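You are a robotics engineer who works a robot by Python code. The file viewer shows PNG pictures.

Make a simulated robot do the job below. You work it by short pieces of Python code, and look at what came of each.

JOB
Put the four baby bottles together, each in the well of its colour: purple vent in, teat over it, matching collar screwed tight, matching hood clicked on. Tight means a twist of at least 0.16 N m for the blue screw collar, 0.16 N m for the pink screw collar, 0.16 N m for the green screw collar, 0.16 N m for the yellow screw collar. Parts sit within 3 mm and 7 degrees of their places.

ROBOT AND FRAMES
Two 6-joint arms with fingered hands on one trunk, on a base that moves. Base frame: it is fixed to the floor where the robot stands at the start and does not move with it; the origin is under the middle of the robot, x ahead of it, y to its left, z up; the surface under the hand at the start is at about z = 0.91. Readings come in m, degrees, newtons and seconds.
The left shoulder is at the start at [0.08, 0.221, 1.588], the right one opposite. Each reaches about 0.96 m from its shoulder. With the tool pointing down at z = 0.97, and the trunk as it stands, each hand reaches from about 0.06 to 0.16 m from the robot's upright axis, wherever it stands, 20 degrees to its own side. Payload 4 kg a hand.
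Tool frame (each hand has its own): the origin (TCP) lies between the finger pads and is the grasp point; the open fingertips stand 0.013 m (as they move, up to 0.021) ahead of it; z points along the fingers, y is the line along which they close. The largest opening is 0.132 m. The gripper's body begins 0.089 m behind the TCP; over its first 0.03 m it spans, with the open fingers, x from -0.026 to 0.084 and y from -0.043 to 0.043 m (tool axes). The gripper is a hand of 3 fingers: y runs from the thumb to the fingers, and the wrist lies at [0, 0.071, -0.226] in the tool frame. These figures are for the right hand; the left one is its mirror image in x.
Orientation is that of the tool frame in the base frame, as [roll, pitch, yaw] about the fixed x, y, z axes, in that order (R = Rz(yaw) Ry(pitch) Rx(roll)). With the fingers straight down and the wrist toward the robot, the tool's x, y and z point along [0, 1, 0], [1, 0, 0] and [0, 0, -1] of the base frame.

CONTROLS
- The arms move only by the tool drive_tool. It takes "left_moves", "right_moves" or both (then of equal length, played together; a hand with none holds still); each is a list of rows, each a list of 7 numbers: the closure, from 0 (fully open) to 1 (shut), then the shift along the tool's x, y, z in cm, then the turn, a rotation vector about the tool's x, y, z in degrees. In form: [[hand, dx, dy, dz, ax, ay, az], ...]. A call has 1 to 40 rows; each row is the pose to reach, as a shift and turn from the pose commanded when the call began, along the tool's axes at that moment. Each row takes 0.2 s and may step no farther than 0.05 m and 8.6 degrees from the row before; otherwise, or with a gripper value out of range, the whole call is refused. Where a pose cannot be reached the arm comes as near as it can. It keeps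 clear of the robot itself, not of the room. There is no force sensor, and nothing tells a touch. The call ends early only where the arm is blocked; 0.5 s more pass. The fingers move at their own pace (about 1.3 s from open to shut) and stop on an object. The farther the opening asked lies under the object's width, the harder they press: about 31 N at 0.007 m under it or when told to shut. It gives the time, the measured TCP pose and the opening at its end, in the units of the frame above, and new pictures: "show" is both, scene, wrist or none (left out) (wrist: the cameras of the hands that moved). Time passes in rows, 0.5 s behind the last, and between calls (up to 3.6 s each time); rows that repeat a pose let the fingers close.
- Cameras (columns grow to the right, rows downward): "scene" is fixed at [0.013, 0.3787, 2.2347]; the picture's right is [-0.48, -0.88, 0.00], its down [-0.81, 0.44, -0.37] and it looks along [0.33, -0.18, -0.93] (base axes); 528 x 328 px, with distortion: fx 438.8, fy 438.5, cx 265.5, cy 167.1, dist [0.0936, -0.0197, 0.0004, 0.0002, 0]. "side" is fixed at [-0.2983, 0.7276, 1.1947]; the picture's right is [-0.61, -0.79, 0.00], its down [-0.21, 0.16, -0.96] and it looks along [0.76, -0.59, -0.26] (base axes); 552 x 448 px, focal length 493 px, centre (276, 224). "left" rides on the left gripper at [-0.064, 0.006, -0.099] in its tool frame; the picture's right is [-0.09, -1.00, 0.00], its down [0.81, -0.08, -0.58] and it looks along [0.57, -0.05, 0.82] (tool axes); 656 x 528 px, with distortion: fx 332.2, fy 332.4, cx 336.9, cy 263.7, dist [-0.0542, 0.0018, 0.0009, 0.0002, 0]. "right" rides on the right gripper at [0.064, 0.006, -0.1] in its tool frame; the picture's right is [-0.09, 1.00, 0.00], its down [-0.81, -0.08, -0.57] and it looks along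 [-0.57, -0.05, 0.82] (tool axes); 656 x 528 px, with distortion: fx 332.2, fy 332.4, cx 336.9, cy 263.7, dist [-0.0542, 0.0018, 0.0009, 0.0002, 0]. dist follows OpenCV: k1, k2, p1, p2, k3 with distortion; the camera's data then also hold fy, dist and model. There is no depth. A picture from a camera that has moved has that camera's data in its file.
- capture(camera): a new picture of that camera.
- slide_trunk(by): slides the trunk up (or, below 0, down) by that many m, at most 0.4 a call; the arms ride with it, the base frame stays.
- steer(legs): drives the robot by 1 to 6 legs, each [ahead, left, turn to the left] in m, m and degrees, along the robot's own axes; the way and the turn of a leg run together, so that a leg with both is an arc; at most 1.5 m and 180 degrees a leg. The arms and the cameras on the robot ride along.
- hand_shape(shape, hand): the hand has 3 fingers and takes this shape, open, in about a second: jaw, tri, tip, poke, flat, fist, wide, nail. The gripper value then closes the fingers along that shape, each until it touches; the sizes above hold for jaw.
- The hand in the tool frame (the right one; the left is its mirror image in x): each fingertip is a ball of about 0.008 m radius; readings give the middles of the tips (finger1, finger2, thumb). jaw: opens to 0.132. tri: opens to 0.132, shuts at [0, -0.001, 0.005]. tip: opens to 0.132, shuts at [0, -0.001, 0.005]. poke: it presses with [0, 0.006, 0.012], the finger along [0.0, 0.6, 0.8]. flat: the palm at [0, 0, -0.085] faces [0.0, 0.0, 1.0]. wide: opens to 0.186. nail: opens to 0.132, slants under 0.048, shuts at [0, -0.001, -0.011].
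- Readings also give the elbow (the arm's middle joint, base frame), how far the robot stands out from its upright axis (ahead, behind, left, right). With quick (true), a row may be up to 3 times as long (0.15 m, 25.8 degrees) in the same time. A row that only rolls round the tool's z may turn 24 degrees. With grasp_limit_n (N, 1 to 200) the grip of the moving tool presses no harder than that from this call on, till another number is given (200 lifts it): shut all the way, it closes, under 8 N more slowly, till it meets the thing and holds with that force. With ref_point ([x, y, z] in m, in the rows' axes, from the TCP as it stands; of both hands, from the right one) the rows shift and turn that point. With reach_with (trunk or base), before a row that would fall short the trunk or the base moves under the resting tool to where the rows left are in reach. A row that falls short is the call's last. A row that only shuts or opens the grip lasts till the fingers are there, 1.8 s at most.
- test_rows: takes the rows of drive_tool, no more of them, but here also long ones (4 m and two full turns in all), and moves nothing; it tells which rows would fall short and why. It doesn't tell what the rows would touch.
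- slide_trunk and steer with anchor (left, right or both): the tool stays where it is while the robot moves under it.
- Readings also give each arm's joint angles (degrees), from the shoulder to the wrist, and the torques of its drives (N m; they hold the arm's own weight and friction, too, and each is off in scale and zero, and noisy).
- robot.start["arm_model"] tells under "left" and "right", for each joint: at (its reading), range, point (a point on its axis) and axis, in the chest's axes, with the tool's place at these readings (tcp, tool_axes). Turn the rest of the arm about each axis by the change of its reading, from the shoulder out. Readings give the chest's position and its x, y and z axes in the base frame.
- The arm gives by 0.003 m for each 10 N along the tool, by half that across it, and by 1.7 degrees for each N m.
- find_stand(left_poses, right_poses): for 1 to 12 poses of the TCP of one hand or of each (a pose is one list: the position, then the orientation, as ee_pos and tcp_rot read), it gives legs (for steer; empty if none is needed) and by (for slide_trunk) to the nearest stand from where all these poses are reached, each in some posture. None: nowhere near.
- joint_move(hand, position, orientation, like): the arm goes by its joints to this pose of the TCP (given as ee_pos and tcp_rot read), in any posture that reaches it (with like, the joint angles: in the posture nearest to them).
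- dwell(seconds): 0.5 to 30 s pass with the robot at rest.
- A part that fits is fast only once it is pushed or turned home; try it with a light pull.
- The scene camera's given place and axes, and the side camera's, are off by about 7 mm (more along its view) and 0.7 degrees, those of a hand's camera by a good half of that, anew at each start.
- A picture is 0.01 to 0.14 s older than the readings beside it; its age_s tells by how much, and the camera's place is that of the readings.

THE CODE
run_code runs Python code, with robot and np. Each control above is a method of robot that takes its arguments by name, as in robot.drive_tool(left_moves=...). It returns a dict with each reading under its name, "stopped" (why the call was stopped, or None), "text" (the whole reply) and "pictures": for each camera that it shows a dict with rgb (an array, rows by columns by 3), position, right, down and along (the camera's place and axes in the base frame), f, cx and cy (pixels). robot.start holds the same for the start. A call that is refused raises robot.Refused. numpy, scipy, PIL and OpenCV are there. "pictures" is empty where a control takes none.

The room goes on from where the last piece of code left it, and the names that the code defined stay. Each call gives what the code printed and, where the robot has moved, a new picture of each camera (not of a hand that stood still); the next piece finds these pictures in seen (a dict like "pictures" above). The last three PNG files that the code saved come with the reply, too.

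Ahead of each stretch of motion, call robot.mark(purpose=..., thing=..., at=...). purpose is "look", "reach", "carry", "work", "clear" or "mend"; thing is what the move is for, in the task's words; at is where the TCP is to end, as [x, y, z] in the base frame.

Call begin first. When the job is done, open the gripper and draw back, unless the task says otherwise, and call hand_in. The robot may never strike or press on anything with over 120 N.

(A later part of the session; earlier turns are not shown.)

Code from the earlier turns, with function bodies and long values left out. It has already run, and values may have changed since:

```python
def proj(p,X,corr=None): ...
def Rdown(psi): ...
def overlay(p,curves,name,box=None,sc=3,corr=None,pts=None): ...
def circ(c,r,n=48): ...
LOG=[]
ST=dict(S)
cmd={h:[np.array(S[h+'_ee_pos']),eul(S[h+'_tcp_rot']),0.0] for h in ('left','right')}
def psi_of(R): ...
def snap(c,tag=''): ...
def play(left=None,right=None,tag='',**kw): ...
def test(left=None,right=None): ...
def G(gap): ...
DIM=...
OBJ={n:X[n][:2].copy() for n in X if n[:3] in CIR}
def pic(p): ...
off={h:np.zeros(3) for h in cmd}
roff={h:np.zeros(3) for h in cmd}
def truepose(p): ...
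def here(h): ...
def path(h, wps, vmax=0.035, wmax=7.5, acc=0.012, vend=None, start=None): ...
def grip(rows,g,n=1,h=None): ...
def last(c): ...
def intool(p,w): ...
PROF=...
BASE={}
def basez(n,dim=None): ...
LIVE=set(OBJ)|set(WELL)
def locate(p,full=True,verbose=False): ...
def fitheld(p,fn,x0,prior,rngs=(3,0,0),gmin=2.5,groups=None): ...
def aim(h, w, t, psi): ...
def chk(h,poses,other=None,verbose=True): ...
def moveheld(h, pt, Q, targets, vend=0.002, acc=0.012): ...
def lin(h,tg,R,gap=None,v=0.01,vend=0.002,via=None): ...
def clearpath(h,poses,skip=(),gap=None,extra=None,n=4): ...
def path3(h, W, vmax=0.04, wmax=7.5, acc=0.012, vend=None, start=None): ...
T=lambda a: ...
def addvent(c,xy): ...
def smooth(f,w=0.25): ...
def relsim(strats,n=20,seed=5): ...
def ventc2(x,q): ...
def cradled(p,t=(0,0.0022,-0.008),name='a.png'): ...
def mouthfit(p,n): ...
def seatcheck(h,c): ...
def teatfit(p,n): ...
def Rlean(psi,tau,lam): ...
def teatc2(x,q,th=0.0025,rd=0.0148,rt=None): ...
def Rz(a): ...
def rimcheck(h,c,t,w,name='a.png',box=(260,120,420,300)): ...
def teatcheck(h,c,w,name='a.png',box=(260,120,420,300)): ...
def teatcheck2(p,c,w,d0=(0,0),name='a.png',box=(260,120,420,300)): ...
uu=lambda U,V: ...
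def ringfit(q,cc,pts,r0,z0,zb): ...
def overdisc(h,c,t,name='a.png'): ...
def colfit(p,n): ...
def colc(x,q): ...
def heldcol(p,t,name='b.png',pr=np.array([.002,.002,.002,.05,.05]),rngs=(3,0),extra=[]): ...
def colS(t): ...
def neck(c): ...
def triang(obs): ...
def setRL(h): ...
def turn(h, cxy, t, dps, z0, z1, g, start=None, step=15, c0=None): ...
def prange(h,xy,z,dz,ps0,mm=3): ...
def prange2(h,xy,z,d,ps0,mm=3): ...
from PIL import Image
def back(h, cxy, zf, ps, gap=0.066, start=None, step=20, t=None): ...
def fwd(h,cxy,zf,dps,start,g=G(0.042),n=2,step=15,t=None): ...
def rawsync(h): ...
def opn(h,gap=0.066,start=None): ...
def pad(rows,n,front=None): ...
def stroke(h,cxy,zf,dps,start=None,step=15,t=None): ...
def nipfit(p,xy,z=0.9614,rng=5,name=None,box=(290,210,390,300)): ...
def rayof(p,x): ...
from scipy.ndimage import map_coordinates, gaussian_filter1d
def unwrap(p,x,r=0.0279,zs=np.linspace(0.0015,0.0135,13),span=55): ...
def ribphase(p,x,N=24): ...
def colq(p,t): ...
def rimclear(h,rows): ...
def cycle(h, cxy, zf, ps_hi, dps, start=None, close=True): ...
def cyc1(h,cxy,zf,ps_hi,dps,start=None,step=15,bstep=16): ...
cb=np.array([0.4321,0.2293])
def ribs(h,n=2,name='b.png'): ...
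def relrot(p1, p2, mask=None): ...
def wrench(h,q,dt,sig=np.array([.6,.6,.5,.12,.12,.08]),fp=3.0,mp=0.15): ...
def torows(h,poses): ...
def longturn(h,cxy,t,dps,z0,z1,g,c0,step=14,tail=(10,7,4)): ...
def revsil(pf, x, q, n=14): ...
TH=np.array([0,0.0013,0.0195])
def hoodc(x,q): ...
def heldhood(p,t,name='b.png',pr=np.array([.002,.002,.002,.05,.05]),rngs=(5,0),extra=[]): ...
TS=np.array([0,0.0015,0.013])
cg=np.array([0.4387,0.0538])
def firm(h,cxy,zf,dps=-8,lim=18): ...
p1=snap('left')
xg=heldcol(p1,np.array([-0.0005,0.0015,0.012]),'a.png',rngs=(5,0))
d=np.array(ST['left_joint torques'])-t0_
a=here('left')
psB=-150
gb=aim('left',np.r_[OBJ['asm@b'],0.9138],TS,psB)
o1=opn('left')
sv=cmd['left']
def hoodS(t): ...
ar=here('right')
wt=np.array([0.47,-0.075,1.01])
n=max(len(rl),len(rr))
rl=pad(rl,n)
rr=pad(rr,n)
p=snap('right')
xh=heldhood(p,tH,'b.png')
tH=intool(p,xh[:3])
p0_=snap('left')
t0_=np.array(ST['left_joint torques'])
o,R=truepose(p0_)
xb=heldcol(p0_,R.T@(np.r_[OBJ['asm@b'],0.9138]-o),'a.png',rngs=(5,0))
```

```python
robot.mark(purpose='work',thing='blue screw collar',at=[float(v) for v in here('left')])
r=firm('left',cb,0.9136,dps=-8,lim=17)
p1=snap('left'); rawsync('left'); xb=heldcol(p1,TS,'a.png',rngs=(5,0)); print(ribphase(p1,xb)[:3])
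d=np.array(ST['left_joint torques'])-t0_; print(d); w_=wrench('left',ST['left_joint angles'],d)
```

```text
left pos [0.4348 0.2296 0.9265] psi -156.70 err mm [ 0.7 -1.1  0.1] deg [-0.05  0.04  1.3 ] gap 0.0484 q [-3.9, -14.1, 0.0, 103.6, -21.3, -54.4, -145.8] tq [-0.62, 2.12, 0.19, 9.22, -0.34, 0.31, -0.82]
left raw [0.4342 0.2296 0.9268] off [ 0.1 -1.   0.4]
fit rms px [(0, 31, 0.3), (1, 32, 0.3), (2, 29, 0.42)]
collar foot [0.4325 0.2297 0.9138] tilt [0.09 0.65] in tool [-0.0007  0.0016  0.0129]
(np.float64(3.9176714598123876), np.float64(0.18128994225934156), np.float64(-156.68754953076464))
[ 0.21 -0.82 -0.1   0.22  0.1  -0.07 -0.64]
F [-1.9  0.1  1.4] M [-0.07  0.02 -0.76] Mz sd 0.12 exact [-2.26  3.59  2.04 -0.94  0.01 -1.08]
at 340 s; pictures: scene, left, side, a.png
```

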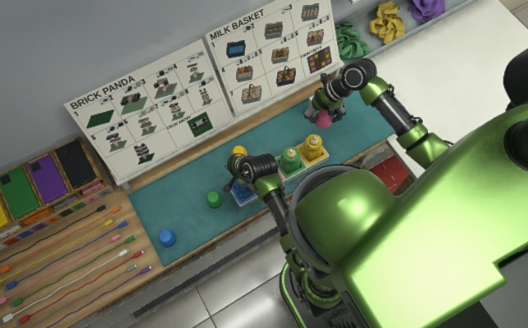

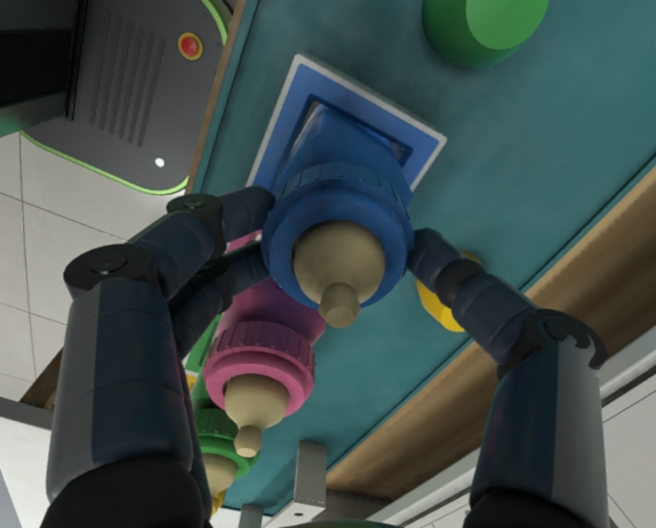

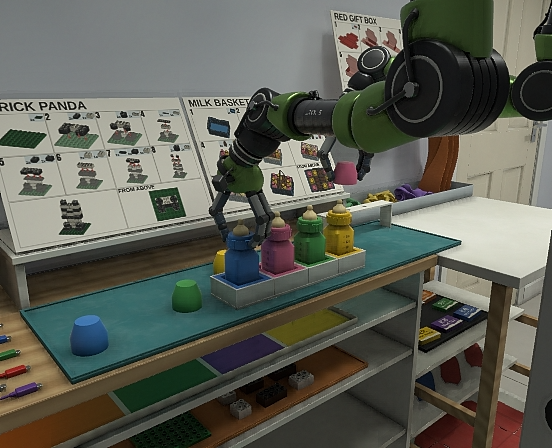

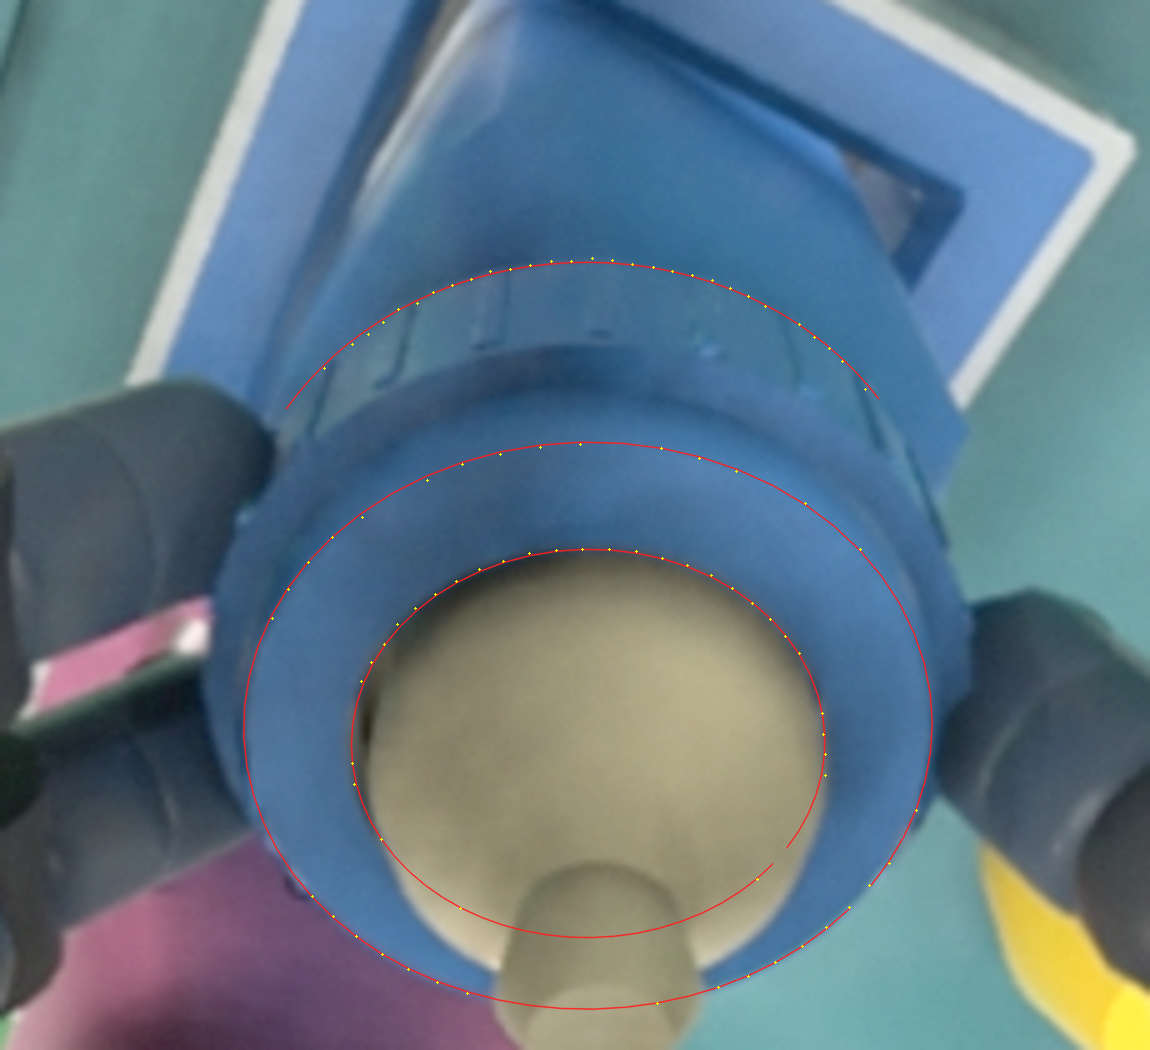

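```python
off['left']=np.array([-0.0005,-0.0009,0.0005]); a=here('left'); psH=-105
gH=aim('left',np.r_[OBJ['hood_b'],DIM['Z0']],TH,psH)
o1=opn('left')
rl=o1+path('left',[(np.r_[a[:2],1.0],-150,0.066,0.028,0.03),(np.r_[gH[:2]+[0,-0.03],0.975],psH,0.066,0.07,0.04),(gH+[0,0,0.046],psH,0.066,0,0.03)],start=o1[-1])
sv=cmd['left']; cmd['left']=list(o1[-1]); clearpath('left',rl); cmd['left']=list(rl[-1]); r2=lin('left',gH,Rdown(psH)); clearpath('left',r2,skip=('hood_b',)); cmd['left']=sv
off['right']=np.array([-0.004,-0.0022,0.0025]); roff['right']=np.radians([0,0,0.1]); psR=-115
ZH=0.9133+0.0138
hv=aim('right',np.r_[OBJ['asm@p'],0.947],tH,psR)
rr0=path3('right',[(np.r_[hv[:2],1.005],Rdown(psR),None,0.016,0.03),(hv,Rdown(psR),None,0,0.010)],vmax=0.03)
clearpath('right',rr0,extra=hoodS(tH),gap=0.049); print(len(rl),len(rr0))
for d in (4,6):
    rr=[tuple(cmd['right'])]*d+rr0; n=max(len(rl),len(rr)); chk('left',pad(rl,n)+r2,pad(rr,n)); chk('right',pad(rr,n),pad(rl,n))
```

```text
clear mm [('asm@b', 5.6), ('obs@b', 11.8), ('hood_b', 20.3), ('asm@p', 35.1)]
clear mm [('mat', 6.4), ('hood_g', 108.5), ('board', 164.6), ('shelf', 177.9)]
clear mm [('asm@p', 11.8), ('obs@p', 24.3), ('asm@g', 25.8), ('asm@y', 28.1)]
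17 12
left 23 rows; joint margin 24 at 0 arm gap 0.166 q end [  37.    8.    0.   63.  -36.  -43. -121.]
right 17 rows; joint margin 18 at 12 arm gap 0.166 q end [-42.  11.   0.  83.  17. -57. 153.]
left 24 rows; joint margin 24 at 0 arm gap 0.174 q end [  37.    8.    0.   63.  -36.  -43. -121.]
right 18 rows; joint margin 18 at 14 arm gap 0.175 q end [-42.  11.   0.  83.  17. -57. 153.]
at 340 s; pictures: none, as the robot has not moved
```

```python
rr=[tuple(cmd['right'])]*4+rr0; n=max(len(rl),len(rr)); rl=pad(rl,n); rr=pad(rr,n)
tx=test(left=rl,right=rr); print(tx); assert 'every row' in tx
robot.mark(purpose='carry',thing='pink hood',at=[float(v) for v in hv])
r=play(left=rl,right=rr,tag='hood_p hover, to hood_b',grasp_limit_n=12)
p=snap('left'); locate(p,False); whb=colfit(p,'hood_b')
def colside(x,q):
    c=q['position']-x[:3]; a0=np.arctan2(c[1],c[0])
    arc=lambda r,z,w,N=36:x[:3]+np.c_[r*np.cos(a0+np.linspace(-w,w,N)),r*np.sin(a0+np.linspace(-w,w,N)),np.full(N,z)]
    return [arc(0.0277,0,0.75),arc(0.0273,0.0138,0.6)]
def overcol(h,c,t,name='b.png',zc=0.9135):
    p=snap(h); LIVE.discard('asm@'+c); locate(p,False); LIVE.add('asm@'+c); xh=heldhood(p,t,None)
    xc,cs,E=fitheld(p,colside,np.r_[OBJ['asm@'+c],zc],np.array([.002,.002,.0004]),rngs=(3,0),groups=[[0,1]],gmin=1.5); print('collar',xc,'hood rel collar mm',np.round(1e3*(xh[:3]-xc-[0,0,0.0138]),1))
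    q=pic(p); q=dict(q,rgb=np.clip((q['rgb']/255.)**0.7*320,0,255).astype(np.uint8)); overlay(q,cs+hoodc(xh,q),name,(235,85,435,225) if h=='right' else (235,95,435,235),5.5,None,E); return p,xh,xc
p,xh,xc=overcol('right','p',tH)
```

```text
every row is in reach
left fingertips at the last pose, as now bent (base frame): [[0.396, 0.497, 0.869], [0.419, 0.491, 0.869], [0.424, 0.556, 0.871]]
right fingertips at the last pose, as now bent (base frame): [[0.433, 0.108, 0.96], [0.412, 0.119, 0.96], [0.45, 0.172, 0.962]]
left pos [0.4157 0.5242 0.874 ] psi -105.10 err mm [-1.2 -2.   0.1] deg [ 0.06 -0.11 -0.1 ] gap 0.066 q [36.6, 3.4, 0.0, 77.1, -30.7, -51.0, -128.4] tq [-0.53, 9.23, 0.41, 8.1, -0.47, 0.34, -0.15]
right pos [0.4377 0.1434 0.9658] psi -115.00 err mm [-2.6 -1.5  2.5] deg [ 0.05 -0.13  0.1 ] gap 0.0484 q [-42.6, 9.1, 0.0, 85.4, 16.8, -57.7, 153.3] tq [-0.15, 12.25, 1.8, 7.52, 0.31, 0.52, 0.07]
pic 228 PC [-0.7 -0.   0.9] [-0.   -0.01 -0.  ] used ['hood_b'] dropped []
left true [0.415  0.5242 0.8752] off mm [-1.9 -1.9  1.3] rot [ 0.03 -0.13 -0.14]
hood_b seen at [0.4161 0.524 ] pts [55] rms 0.2 map [0.4161 0.524 ]
pic 229 PC [-0.3  0.4 -0.5] [-0.01  0.29 -0.08] used ['asm@g', 'hood_b', 'hood_g'] dropped []
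right true [0.4368 0.1435 0.9654] off mm [-3.5 -1.4  2.1] rot [0.01 0.23 0.01]
fit rms px [(0, 55, 0.14), (1, 31, 0.44)]
hood foot [0.4368 0.1425 0.9465] tilt [0.   0.68] in tool [0.0005 0.0009 0.0189]
fit rms px [(0, 27, 0.24), (1, 29, 0.2)]
collar [0.4359 0.1415 0.9134] hood rel collar mm [ 0.9  1.  19.2]
at 346 s; pictures: scene, right, left, side, b.png
```

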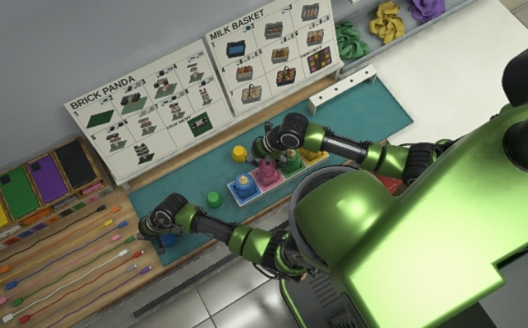

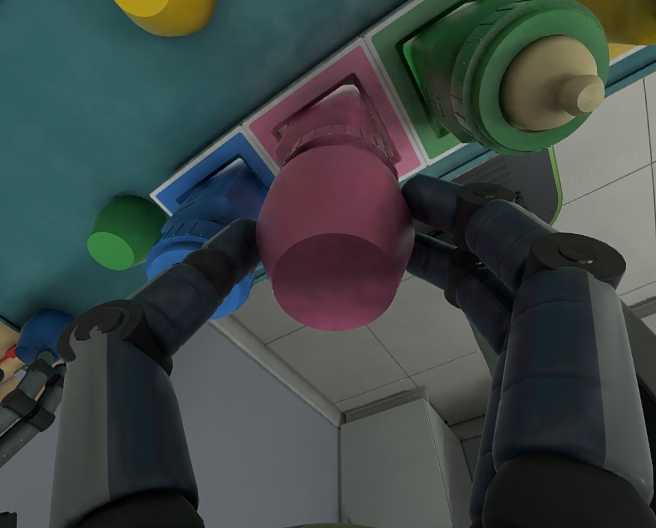

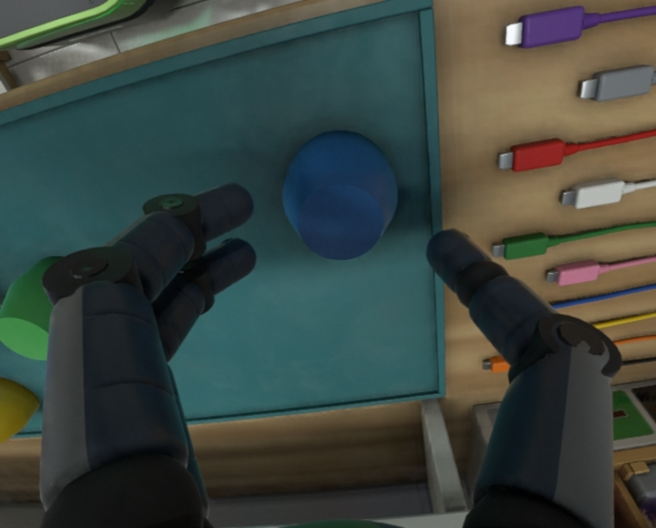

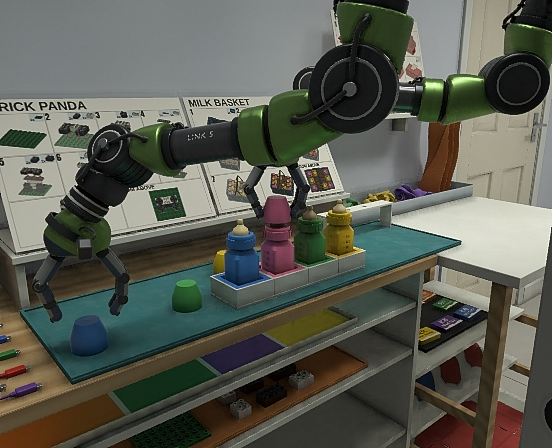

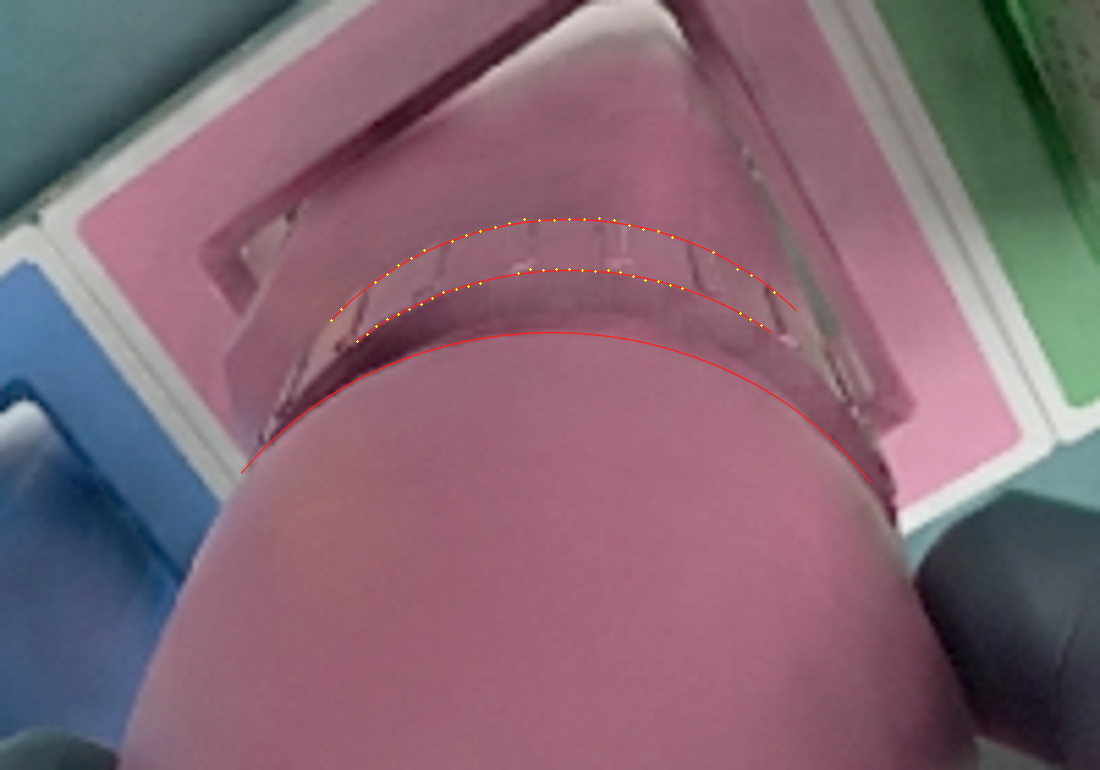

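```python
roff['right']=np.radians([0,0,0.1]); tH=intool(p,xh[:3]); zs=xc[2]+0.0138; cP=xc[:2]-[0.0001,0.0001]
rr=moveheld('right',xh[:3],np.eye(3),[(np.r_[cP,zs+0.011],0.003),(np.r_[cP,zs+0.002],0.0016)],vend=0.001)
gH=aim('left',np.r_[whb[:2],DIM['Z0']],TH,psH)
rl=lin('left',gH,Rdown(psH),v=0.007,via=0.4); rl+=[rl[-1]]
n=max(len(rl),len(rr)); print(len(rl),len(rr)); rl=grip(pad(rl,n),G(0.042)); rr=pad(rr,n+1)
robot.mark(purpose='carry',thing='pink hood',at=[float(v) for v in rr[-1][0]+off['right']])
r=play(left=rl,right=rr,tag='hood_p down, grip hood_b')
p=snap('left'); LIVE.discard('hood_b'); rawsync('left'); xhb=heldhood(p,TH,'a.png'); tHb=intool(p,xhb[:3])
p,xh,xc=overcol('right','p',tH)
```

```text
8 9
left pos [0.4163 0.5273 0.8278] psi -104.70 err mm [-2.1  0.1  0.7] deg [ 0.03 -0.13  0.16] gap 0.0493 q [36.7, 6.9, 0.0, 64.6, -35.3, -43.8, -121.5] tq [-0.36, 9.54, 0.24, 8.04, -0.43, 0.31, -0.19]
right pos [0.4352 0.1422 0.9484] psi -115.00 err mm [-4.1 -1.6  2.4] deg [ 0.05 -0.13  0.1 ] gap 0.0484 q [-42.6, 8.9, 0.0, 82.8, 17.3, -55.1, 152.3] tq [-0.63, 11.81, 1.39, 6.82, 0.09, 0.51, -0.08]
left raw [0.4166 0.5273 0.8273] off [-1.8  0.1  0.2]
fit rms px [(0, 54, 0.2), (1, 34, 0.3)]
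hood foot [0.4166 0.5259 0.8084] tilt [0.62 0.04] in tool [0.0004 0.0013 0.0189]
pic 231 PC [0.4 0.1 0.2] [-0.14  0.01  0.04] used ['asm@g', 'hood_g'] dropped []
right true [0.4352 0.1422 0.9488] off mm [-4.1 -1.6  2.8] rot [-0.08 -0.11  0.15]
fit rms px [(0, 55, 0.15), (1, 28, 0.26)]
hood foot [0.4352 0.1413 0.9299] tilt [-0.02  0.31] in tool [0.0002 0.0008 0.019 ]
fit rms px [(0, 27, 0.22), (1, 23, 0.22)]
collar [0.4359 0.1414 0.9134] hood rel collar mm [-0.8 -0.1  2.6]
at 349 s; pictures: scene, right, left, side, a.png, b.png
```

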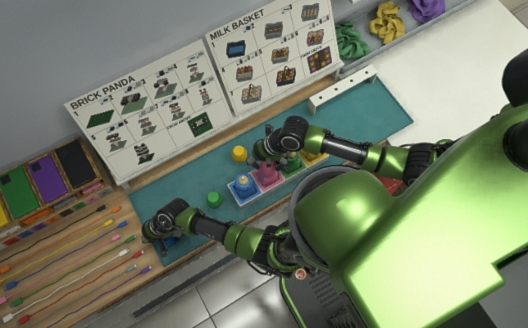

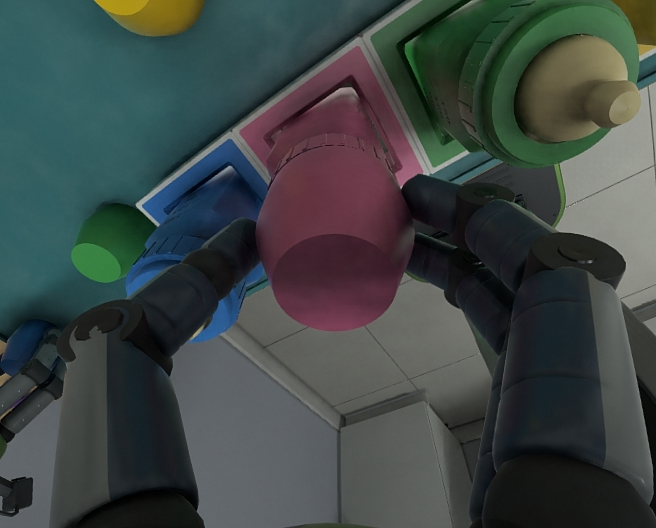

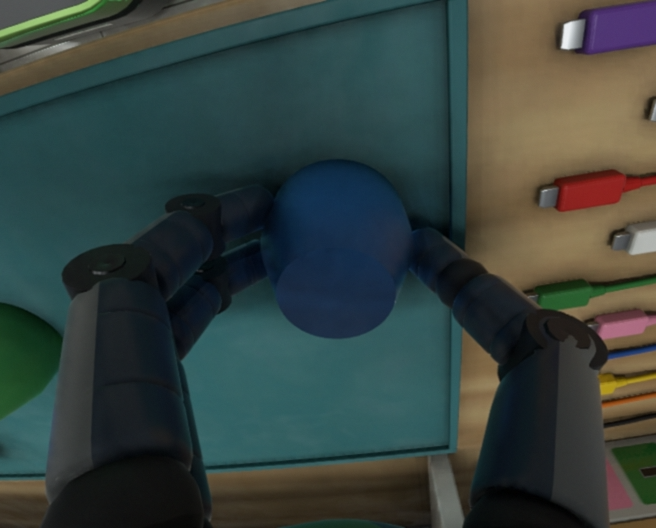

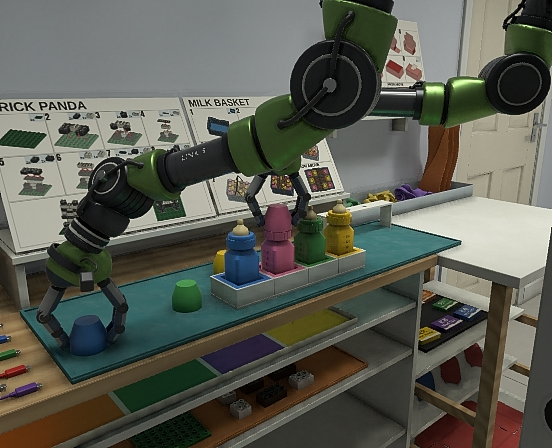

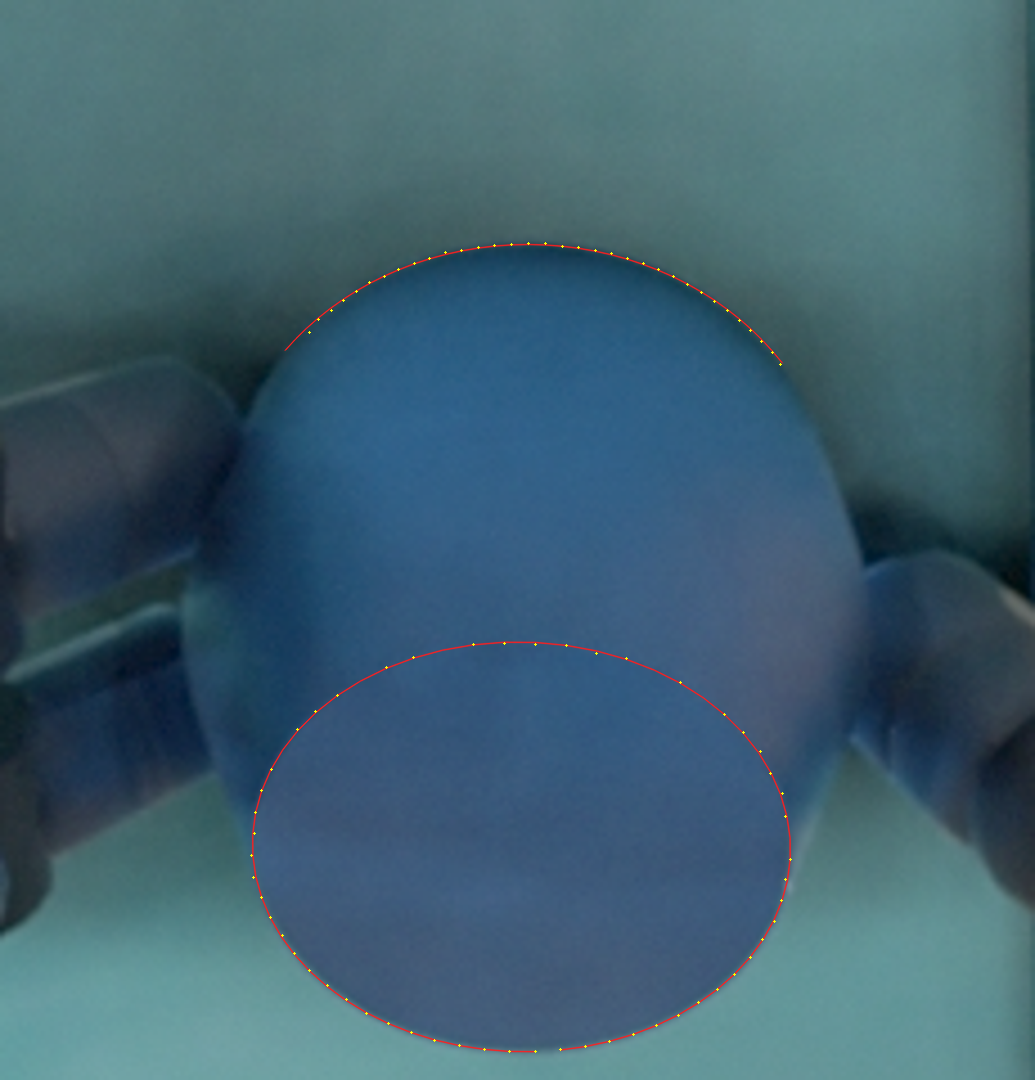

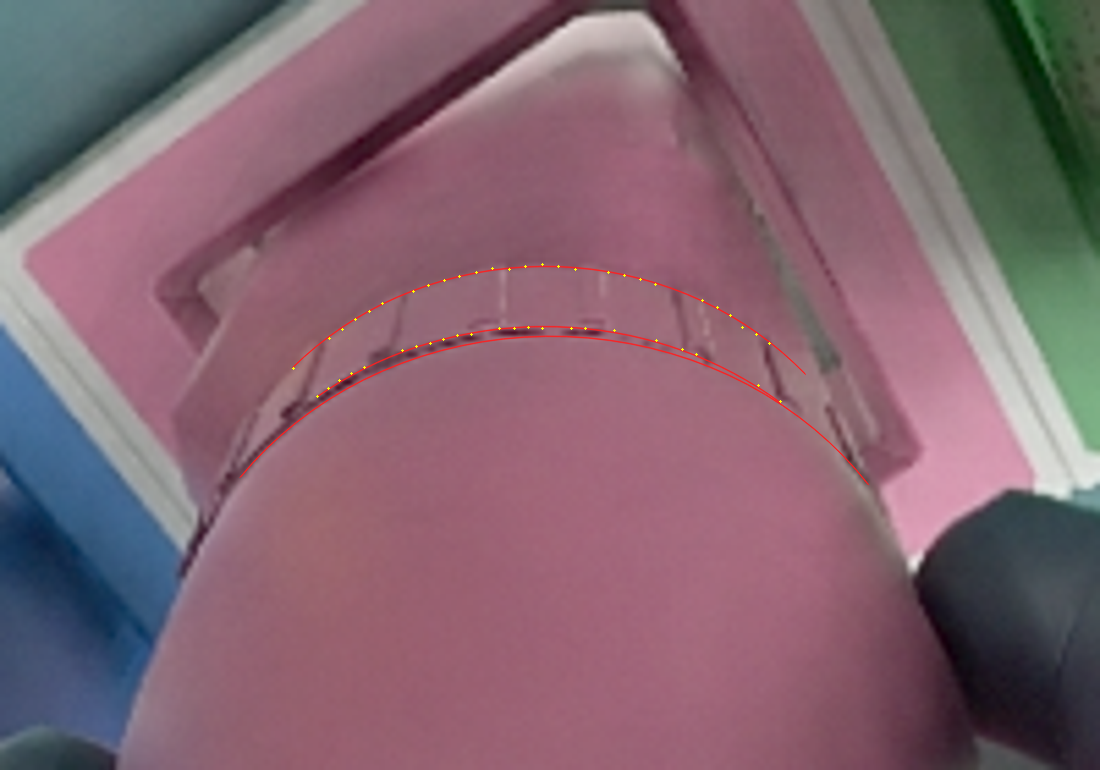

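```python
p0,R0,g0=cmd['right']; zP0=p0[2]
rr=[(p0,R0,G(0.041))]+[(p0+[0.0006*min(1,k/2),0,-d],R0,G(0.041)) for k,d in enumerate((0.001,0.0025,0.004,0.0055,0.007,0.008),1)]
off['left']=np.array([-0.0015,-0.0008,0.0005]); a=here('left'); wt=np.array([0.425,0.41,0.985])
rl=path('left',[(a+[0,-0.005,0.10],psH,None,0.05,0.028),(wt,-128,None,0,0.03)],vmax=0.03)
n=max(len(rl),len(rr)); print(len(rl),len(rr)); rl=pad(rl,n); rr=pad(rr,n,front=cmd['right'])
c1=clearpath('left',rl,extra=hoodS(tHb),gap=0.049); ok=chk('left',rl,rr); tx=test(left=rl,right=rr); assert ok and 'every row' in tx
robot.mark(purpose='work',thing='pink hood',at=[float(v) for v in here('right')+[0,0,-0.003]])
r=play(left=rl,right=rr,tag='hood_p press',grasp_limit_n=20)
p=snap('left'); locate(p,False); xhb=heldhood(p,tHb,None); tHb=intool(p,xhb[:3])
p,xh,xc=overcol('right','p',tH)
```

```text
10 7
clear mm [('mat', 2.7), ('hood_g', 114.2), ('asm@b', 122.9), ('obs@b', 130.6)]
left 10 rows; joint margin 23 at 9 arm gap 0.147 q end [  24.   -7.    0.  107.  -20.  -65. -149.]
left pos [0.4251 0.4103 0.984 ] psi -127.70 err mm [-1.4 -0.5 -0.5] deg [0.07 0.09 0.16] gap 0.0484 q [23.7, -7.9, 0.0, 107.6, -19.9, -64.8, -148.7] tq [-0.28, 5.34, 0.19, 8.99, -0.37, 0.46, -0.21]
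right pos [0.4361 0.1429 0.9454] psi -115.00 err mm [-3.8 -0.9  7.4] deg [ 0.14 -0.18  0.1 ] gap 0.0483 q [-42.5, 9.4, 0.0, 81.6, 17.5, -54.4, 152.0] tq [-0.36, 7.19, 1.85, 2.93, -0.42, 0.29, -0.01]
pic 232 PC [ 0.8 -1.4  0.1] [0.01 0.   0.01] used ['hood_y'] dropped []
left true [0.4257 0.4093 0.9843] off mm [-0.8 -1.5 -0.2] rot [0.05 0.08 0.17]
fit rms px [(0, 51, 0.19), (1, 33, 0.29)]
hood foot [0.4254 0.4082 0.9655] tilt [ 0.61 -0.16] in tool [0.0005 0.0011 0.0189]
pic 233 PC [-0.   0.7  0.4] [-0.13 -0.03 -0.02] used ['asm@g', 'hood_g'] dropped []
right true [0.4361 0.1432 0.9462] off mm [-3.8 -0.6  8.2] rot [-0.06 -0.18  0.14]
fit rms px [(0, 54, 0.27), (1, 13, 0.33)]
hood foot [0.4372 0.1416 0.9293] tilt [ 0.13 -0.9 ] in tool [0.0016 0.001  0.0169]
fit rms px [(0, 27, 0.33), (1, 13, 0.27)]
collar [0.4364 0.1417 0.9132] hood rel collar mm [ 0.8 -0.1  2.3]
at 351 s; pictures: scene, left, side, b.png
```

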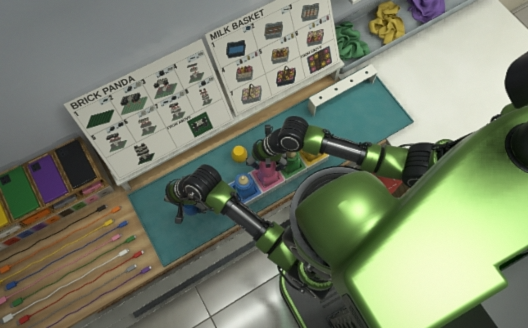

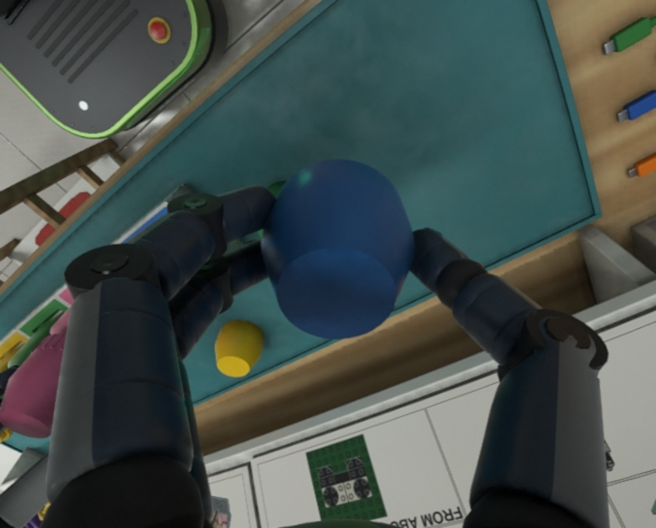

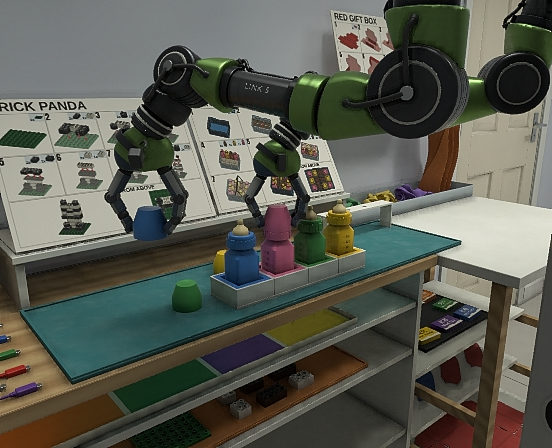

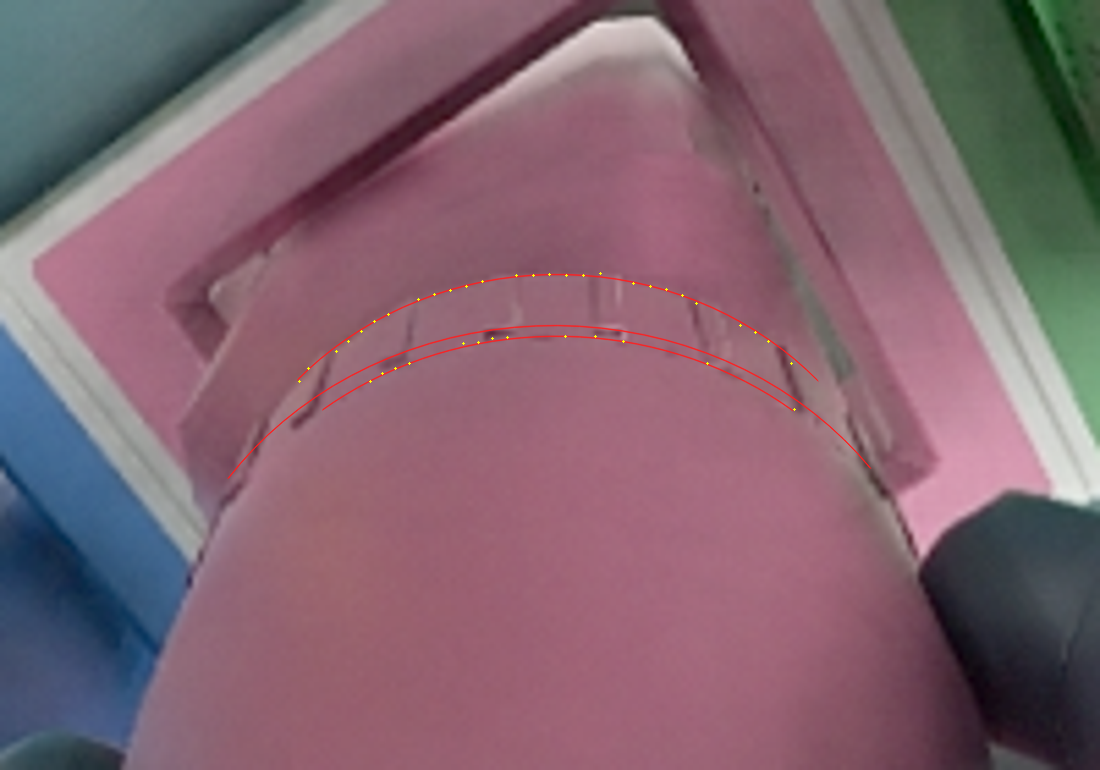

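```python
def hoodtop(p,t):
    o,R=truepose(p); fn=lambda x,q:hoodc(x,q)[:1]
    x,cs,E=fitheld(p,fn,np.r_[o+R@t,0,0],np.array([.003,.003,.003,1e-4,1e-4]),rngs=(5,0),gmin=2); print(p['id'],'foot by top circle',x[:3],'in tool',intool(p,x[:3]),'px centre',np.round(proj(pic(p),cs[0]).mean(0),2)); return x
for i in (225,229,231,233): hoodtop(LOG[i],tH)
Image.fromarray(np.hstack([np.array(Image.fromarray(np.clip((LOG[i]['rgb']/255.)**0.7*320,0,255).astype(np.uint8)).crop((240,110,440,340)).resize((600,690),Image.BICUBIC)) for i in (231,233)])).save('a.png')
s=snap('side'); Image.fromarray(s['rgb']).crop((215,185,365,295)).resize((1200,880),Image.BICUBIC).save('b.png')
```

```text
fit rms px [(0, 50, 0.25)]
225 foot by top circle [ 0.4691 -0.077   0.9911] in tool [-0.0003  0.0017  0.0192] px centre [337.91 286.09]
fit rms px [(0, 55, 0.2)]
229 foot by top circle [0.4376 0.1423 0.9468] in tool [0.0012 0.0007 0.0185] px centre [334.34 284.28]
fit rms px [(0, 55, 0.12)]
231 foot by top circle [0.4355 0.1412 0.93  ] in tool [0.0006 0.0007 0.0188] px centre [334.21 284.77]
fit rms px [(0, 55, 0.13)]
233 foot by top circle [0.4362 0.1417 0.9288] in tool [0.0006 0.0013 0.0174] px centre [336.13 287.45]
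at 351 s; pictures: a.png, b.png
```

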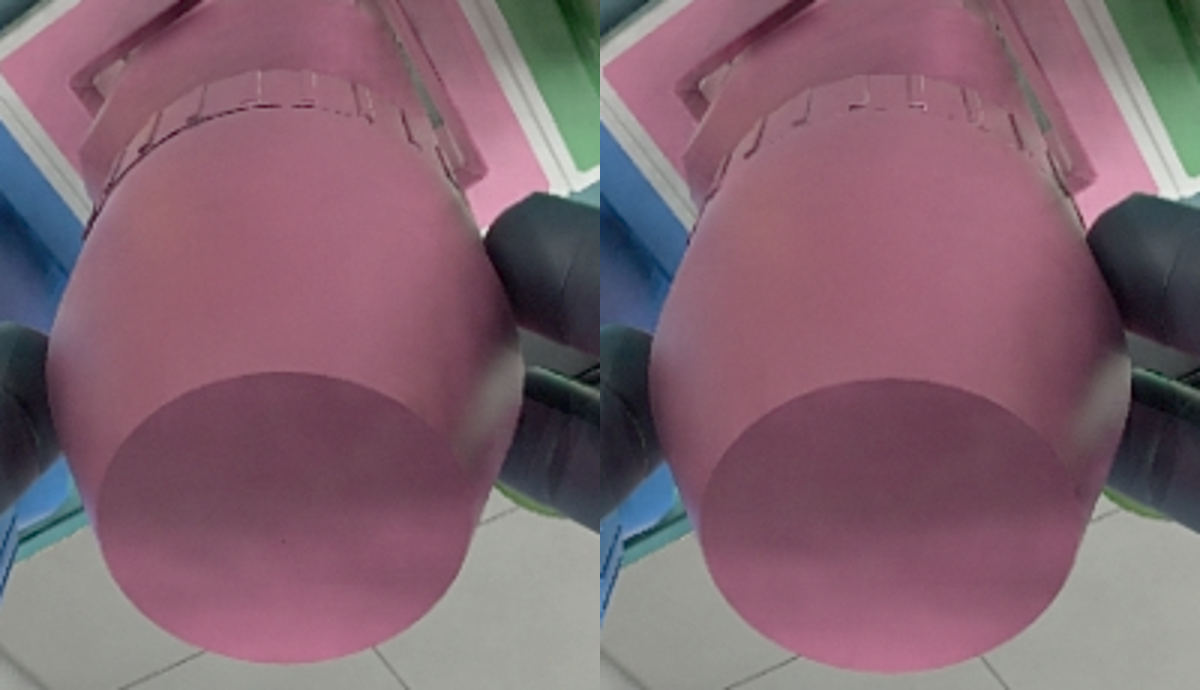

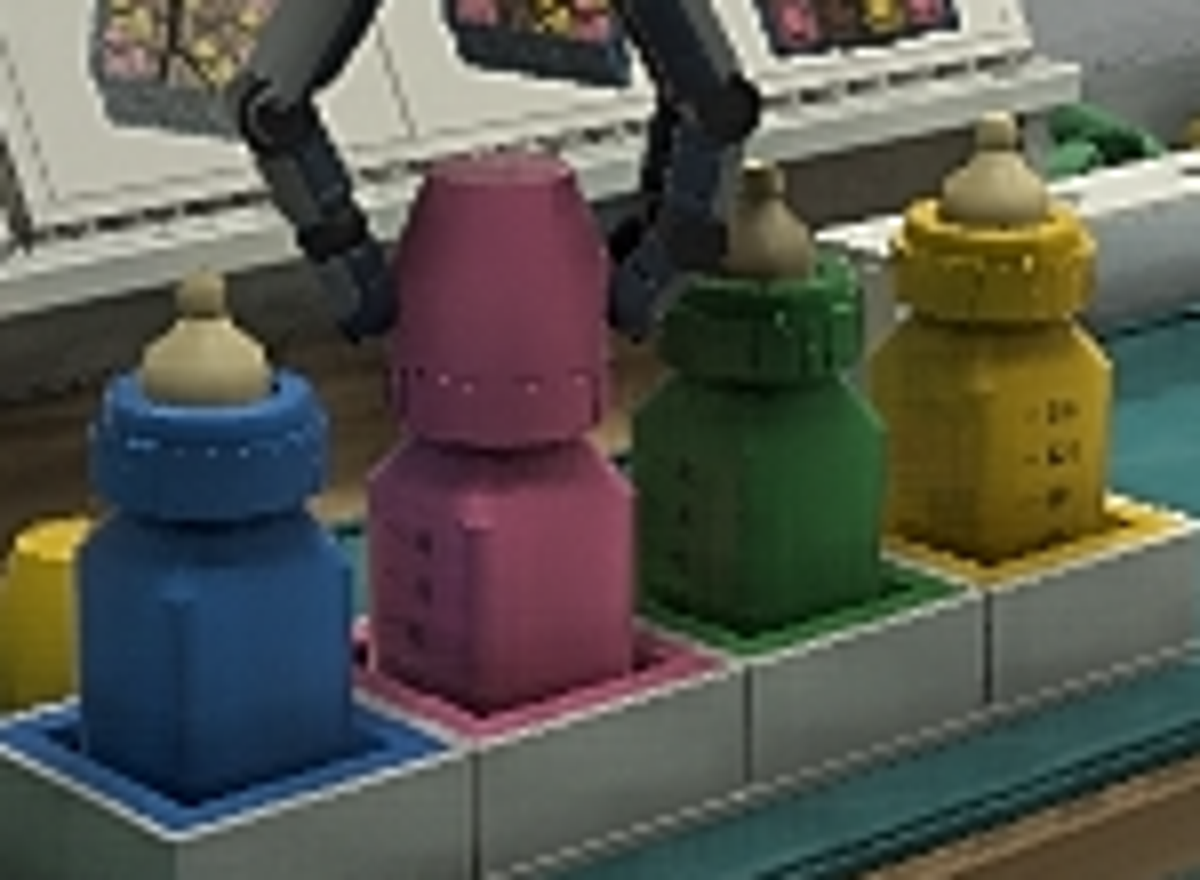

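```python
p0,R0,g0=cmd['right']; pP=p0.copy()
rr=[(p0+[0,0,d],R0,g0) for d in (0.003,0.006,0.009,0.0105)]
robot.mark(purpose='work',thing='pink hood',at=[float(v) for v in here('right')+[0,0,0.005]])
r=play(right=rr,tag='hood_p pull')
p=snap('right'); rawsync('right'); hoodtop(p,tH)
s2=snap('side')
Image.fromarray(np.hstack([np.array(Image.fromarray(np.clip((q['rgb']/255.)**0.7*320,0,255).astype(np.uint8)).crop((240,70,440,340)).resize((600,810),Image.BICUBIC)) for q in (LOG[233],p)])).save('a.png')
Image.fromarray(np.hstack([np.array(Image.fromarray(q['rgb']).crop((245,190,315,290)).resize((560,800),Image.BICUBIC)) for q in (s,s2)])).save('b.png')
```

```text
right pos [0.4358 0.1416 0.9513] psi -115.00 err mm [-4.1 -2.2  2.8] deg [ 0.05 -0.13  0.1 ] gap 0.0483 q [-42.6, 9.1, 0.0, 82.9, 17.2, -55.4, 152.5] tq [-1.62, 13.57, 1.44, 7.37, 0.39, 0.57, 0.19]
right raw [0.4358 0.1419 0.9507] off [-4.1 -1.9  2.1]
fit rms px [(0, 51, 0.18)]
235 foot by top circle [0.436  0.1403 0.9322] in tool [0.0009 0.0014 0.0184] px centre [336.42 284.77]
at 352 s; pictures: scene, right, side, a.png, b.png
```

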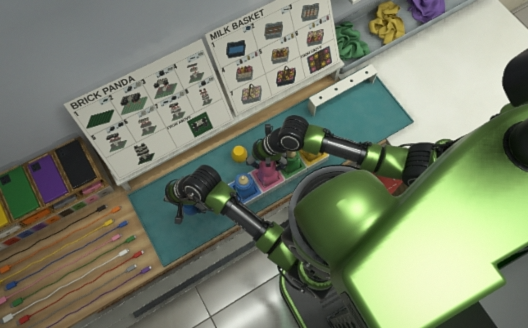

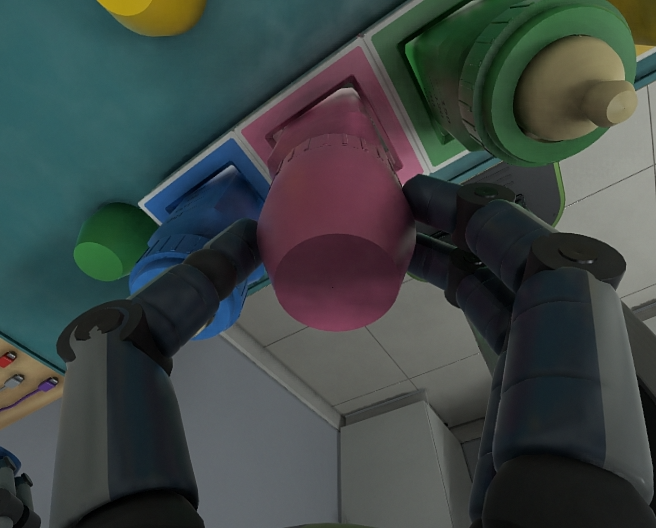

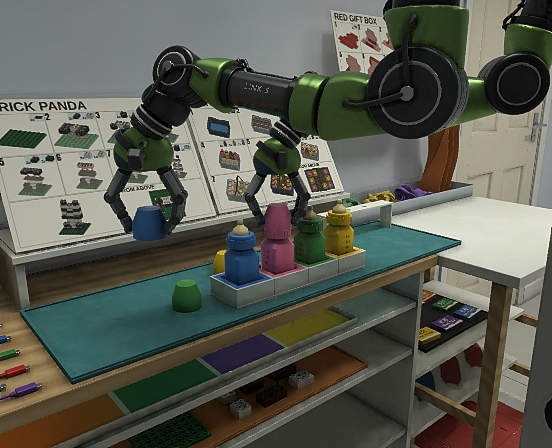

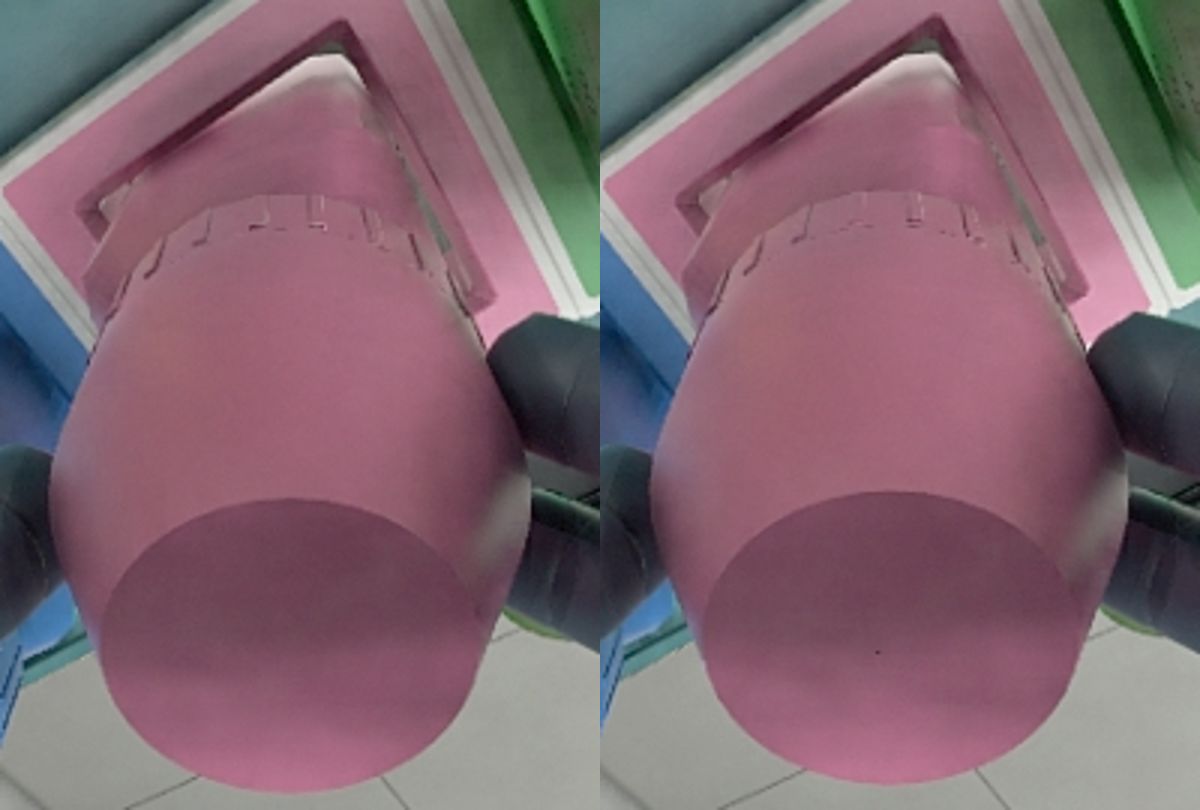

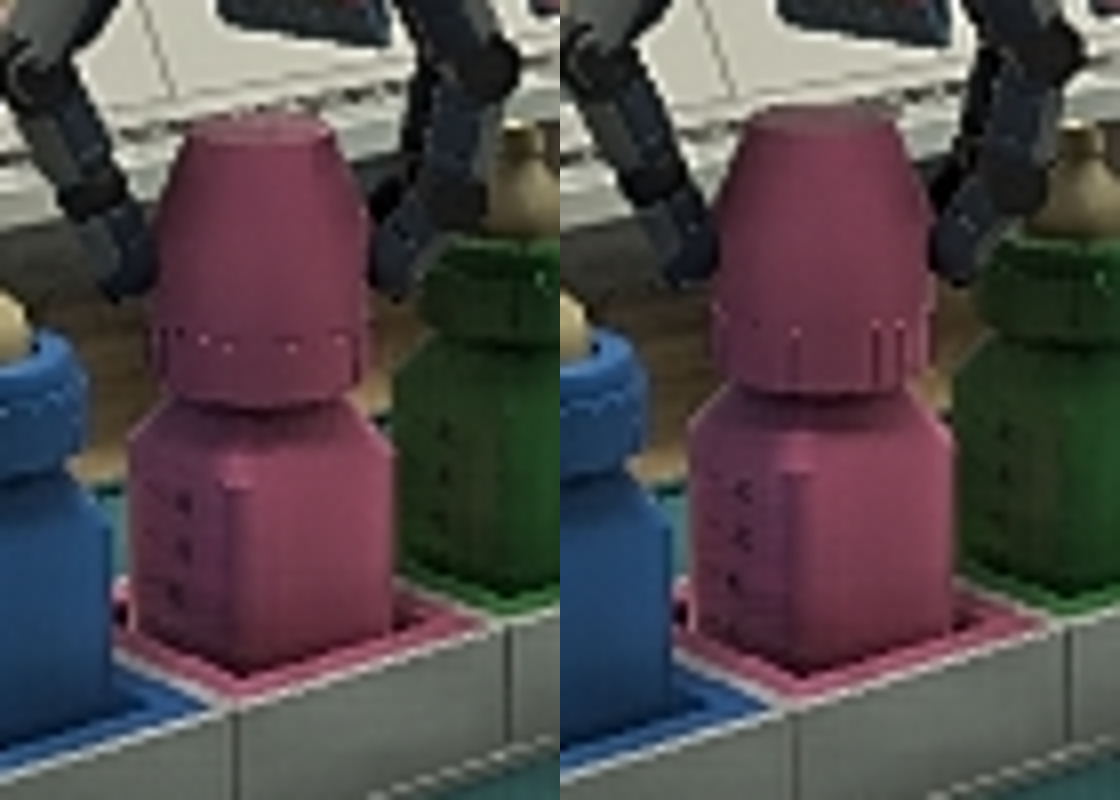

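```python
def sideprof(ss,xy,zs=np.arange(0.905,0.985,0.0005),r=0.0278,span=45):
    q=pic(ss[0]); c=q['position'][:2]-xy; a0=np.arctan2(c[1],c[0]); g=np.mean([s_['rgb'].astype(float) for s_ in ss],0); A=a0+np.radians(np.linspace(-span,span,31)); out=[]
    for z in zs:
        uv=proj(q,np.c_[xy[0]+r*np.cos(A),xy[1]+r*np.sin(A),np.full(len(A),z)]); out.append([map_coordinates(g[...,k],[uv[:,1],uv[:,0]],order=1).mean() for k in range(3)])
    return zs,np.array(out)
ss=[snap('side') for k in range(6)]
g=np.mean([s_['rgb'].astype(float) for s_ in ss],0)
q=dict(pic(ss[0]),rgb=np.clip((g/255)**0.7*330,0,255).astype(np.uint8)); lift=0.0034
cs=[]
for c,dz in (('p',lift),('b',0),('g',0),('y',0)):
    cs+=[colside(np.r_[OBJ['asm@'+c],0.9135+dz],q)[k] for k in (0,1)]
cs+=[circ(np.r_[OBJ['asm@p'],0.9135+lift+0.0138+DIM['hh']],DIM['hr'],40),circ(np.r_[OBJ['hood_g'],DIM['Z0']+DIM['hh']],DIM['hr'],40),circ(np.r_[OBJ['hood_g'],DIM['Z0']],0.028,40)]
overlay(q,cs,'a.png',(160,190,360,320),6); overlay(q,[],'b.png',(245,195,315,265),14)
zs,pr=sideprof(ss,OBJ['asm@p']); print([(round(z,4),int(v)) for z,v in zip(zs[10:80:2],pr[10:80:2,0])])
```

```text
[(np.float64(0.91), 59), (np.float64(0.911), 54), (np.float64(0.912), 50), (np.float64(0.913), 52), (np.float64(0.914), 64), (np.float64(0.915), 82), (np.float64(0.916), 90), (np.float64(0.917), 90), (np.float64(0.918), 90), (np.float64(0.919), 90), (np.float64(0.92), 90), (np.float64(0.921), 90), (np.float64(0.922), 90), (np.float64(0.923), 91), (np.float64(0.924), 91), (np.float64(0.925), 91), (np.float64(0.926), 92), (np.float64(0.927), 92), (np.float64(0.928), 94), (np.float64(0.929), 97), (np.float64(0.93), 98), (np.float64(0.931), 97), (np.float64(0.932), 96), (np.float64(0.933), 97), (np.float64(0.934), 98), (np.float64(0.935), 99),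 (np.float64(0.936), 99), (np.float64(0.937), 100), (np.float64(0.938), 100), (np.float64(0.939), 101), (np.float64(0.94), 102), (np.float64(0.941), 102), (np.float64(0.942), 103), (np.float64(0.943), 104), (np.float64(0.944), 104)]
at 352 s; pictures: a.png, b.png
```

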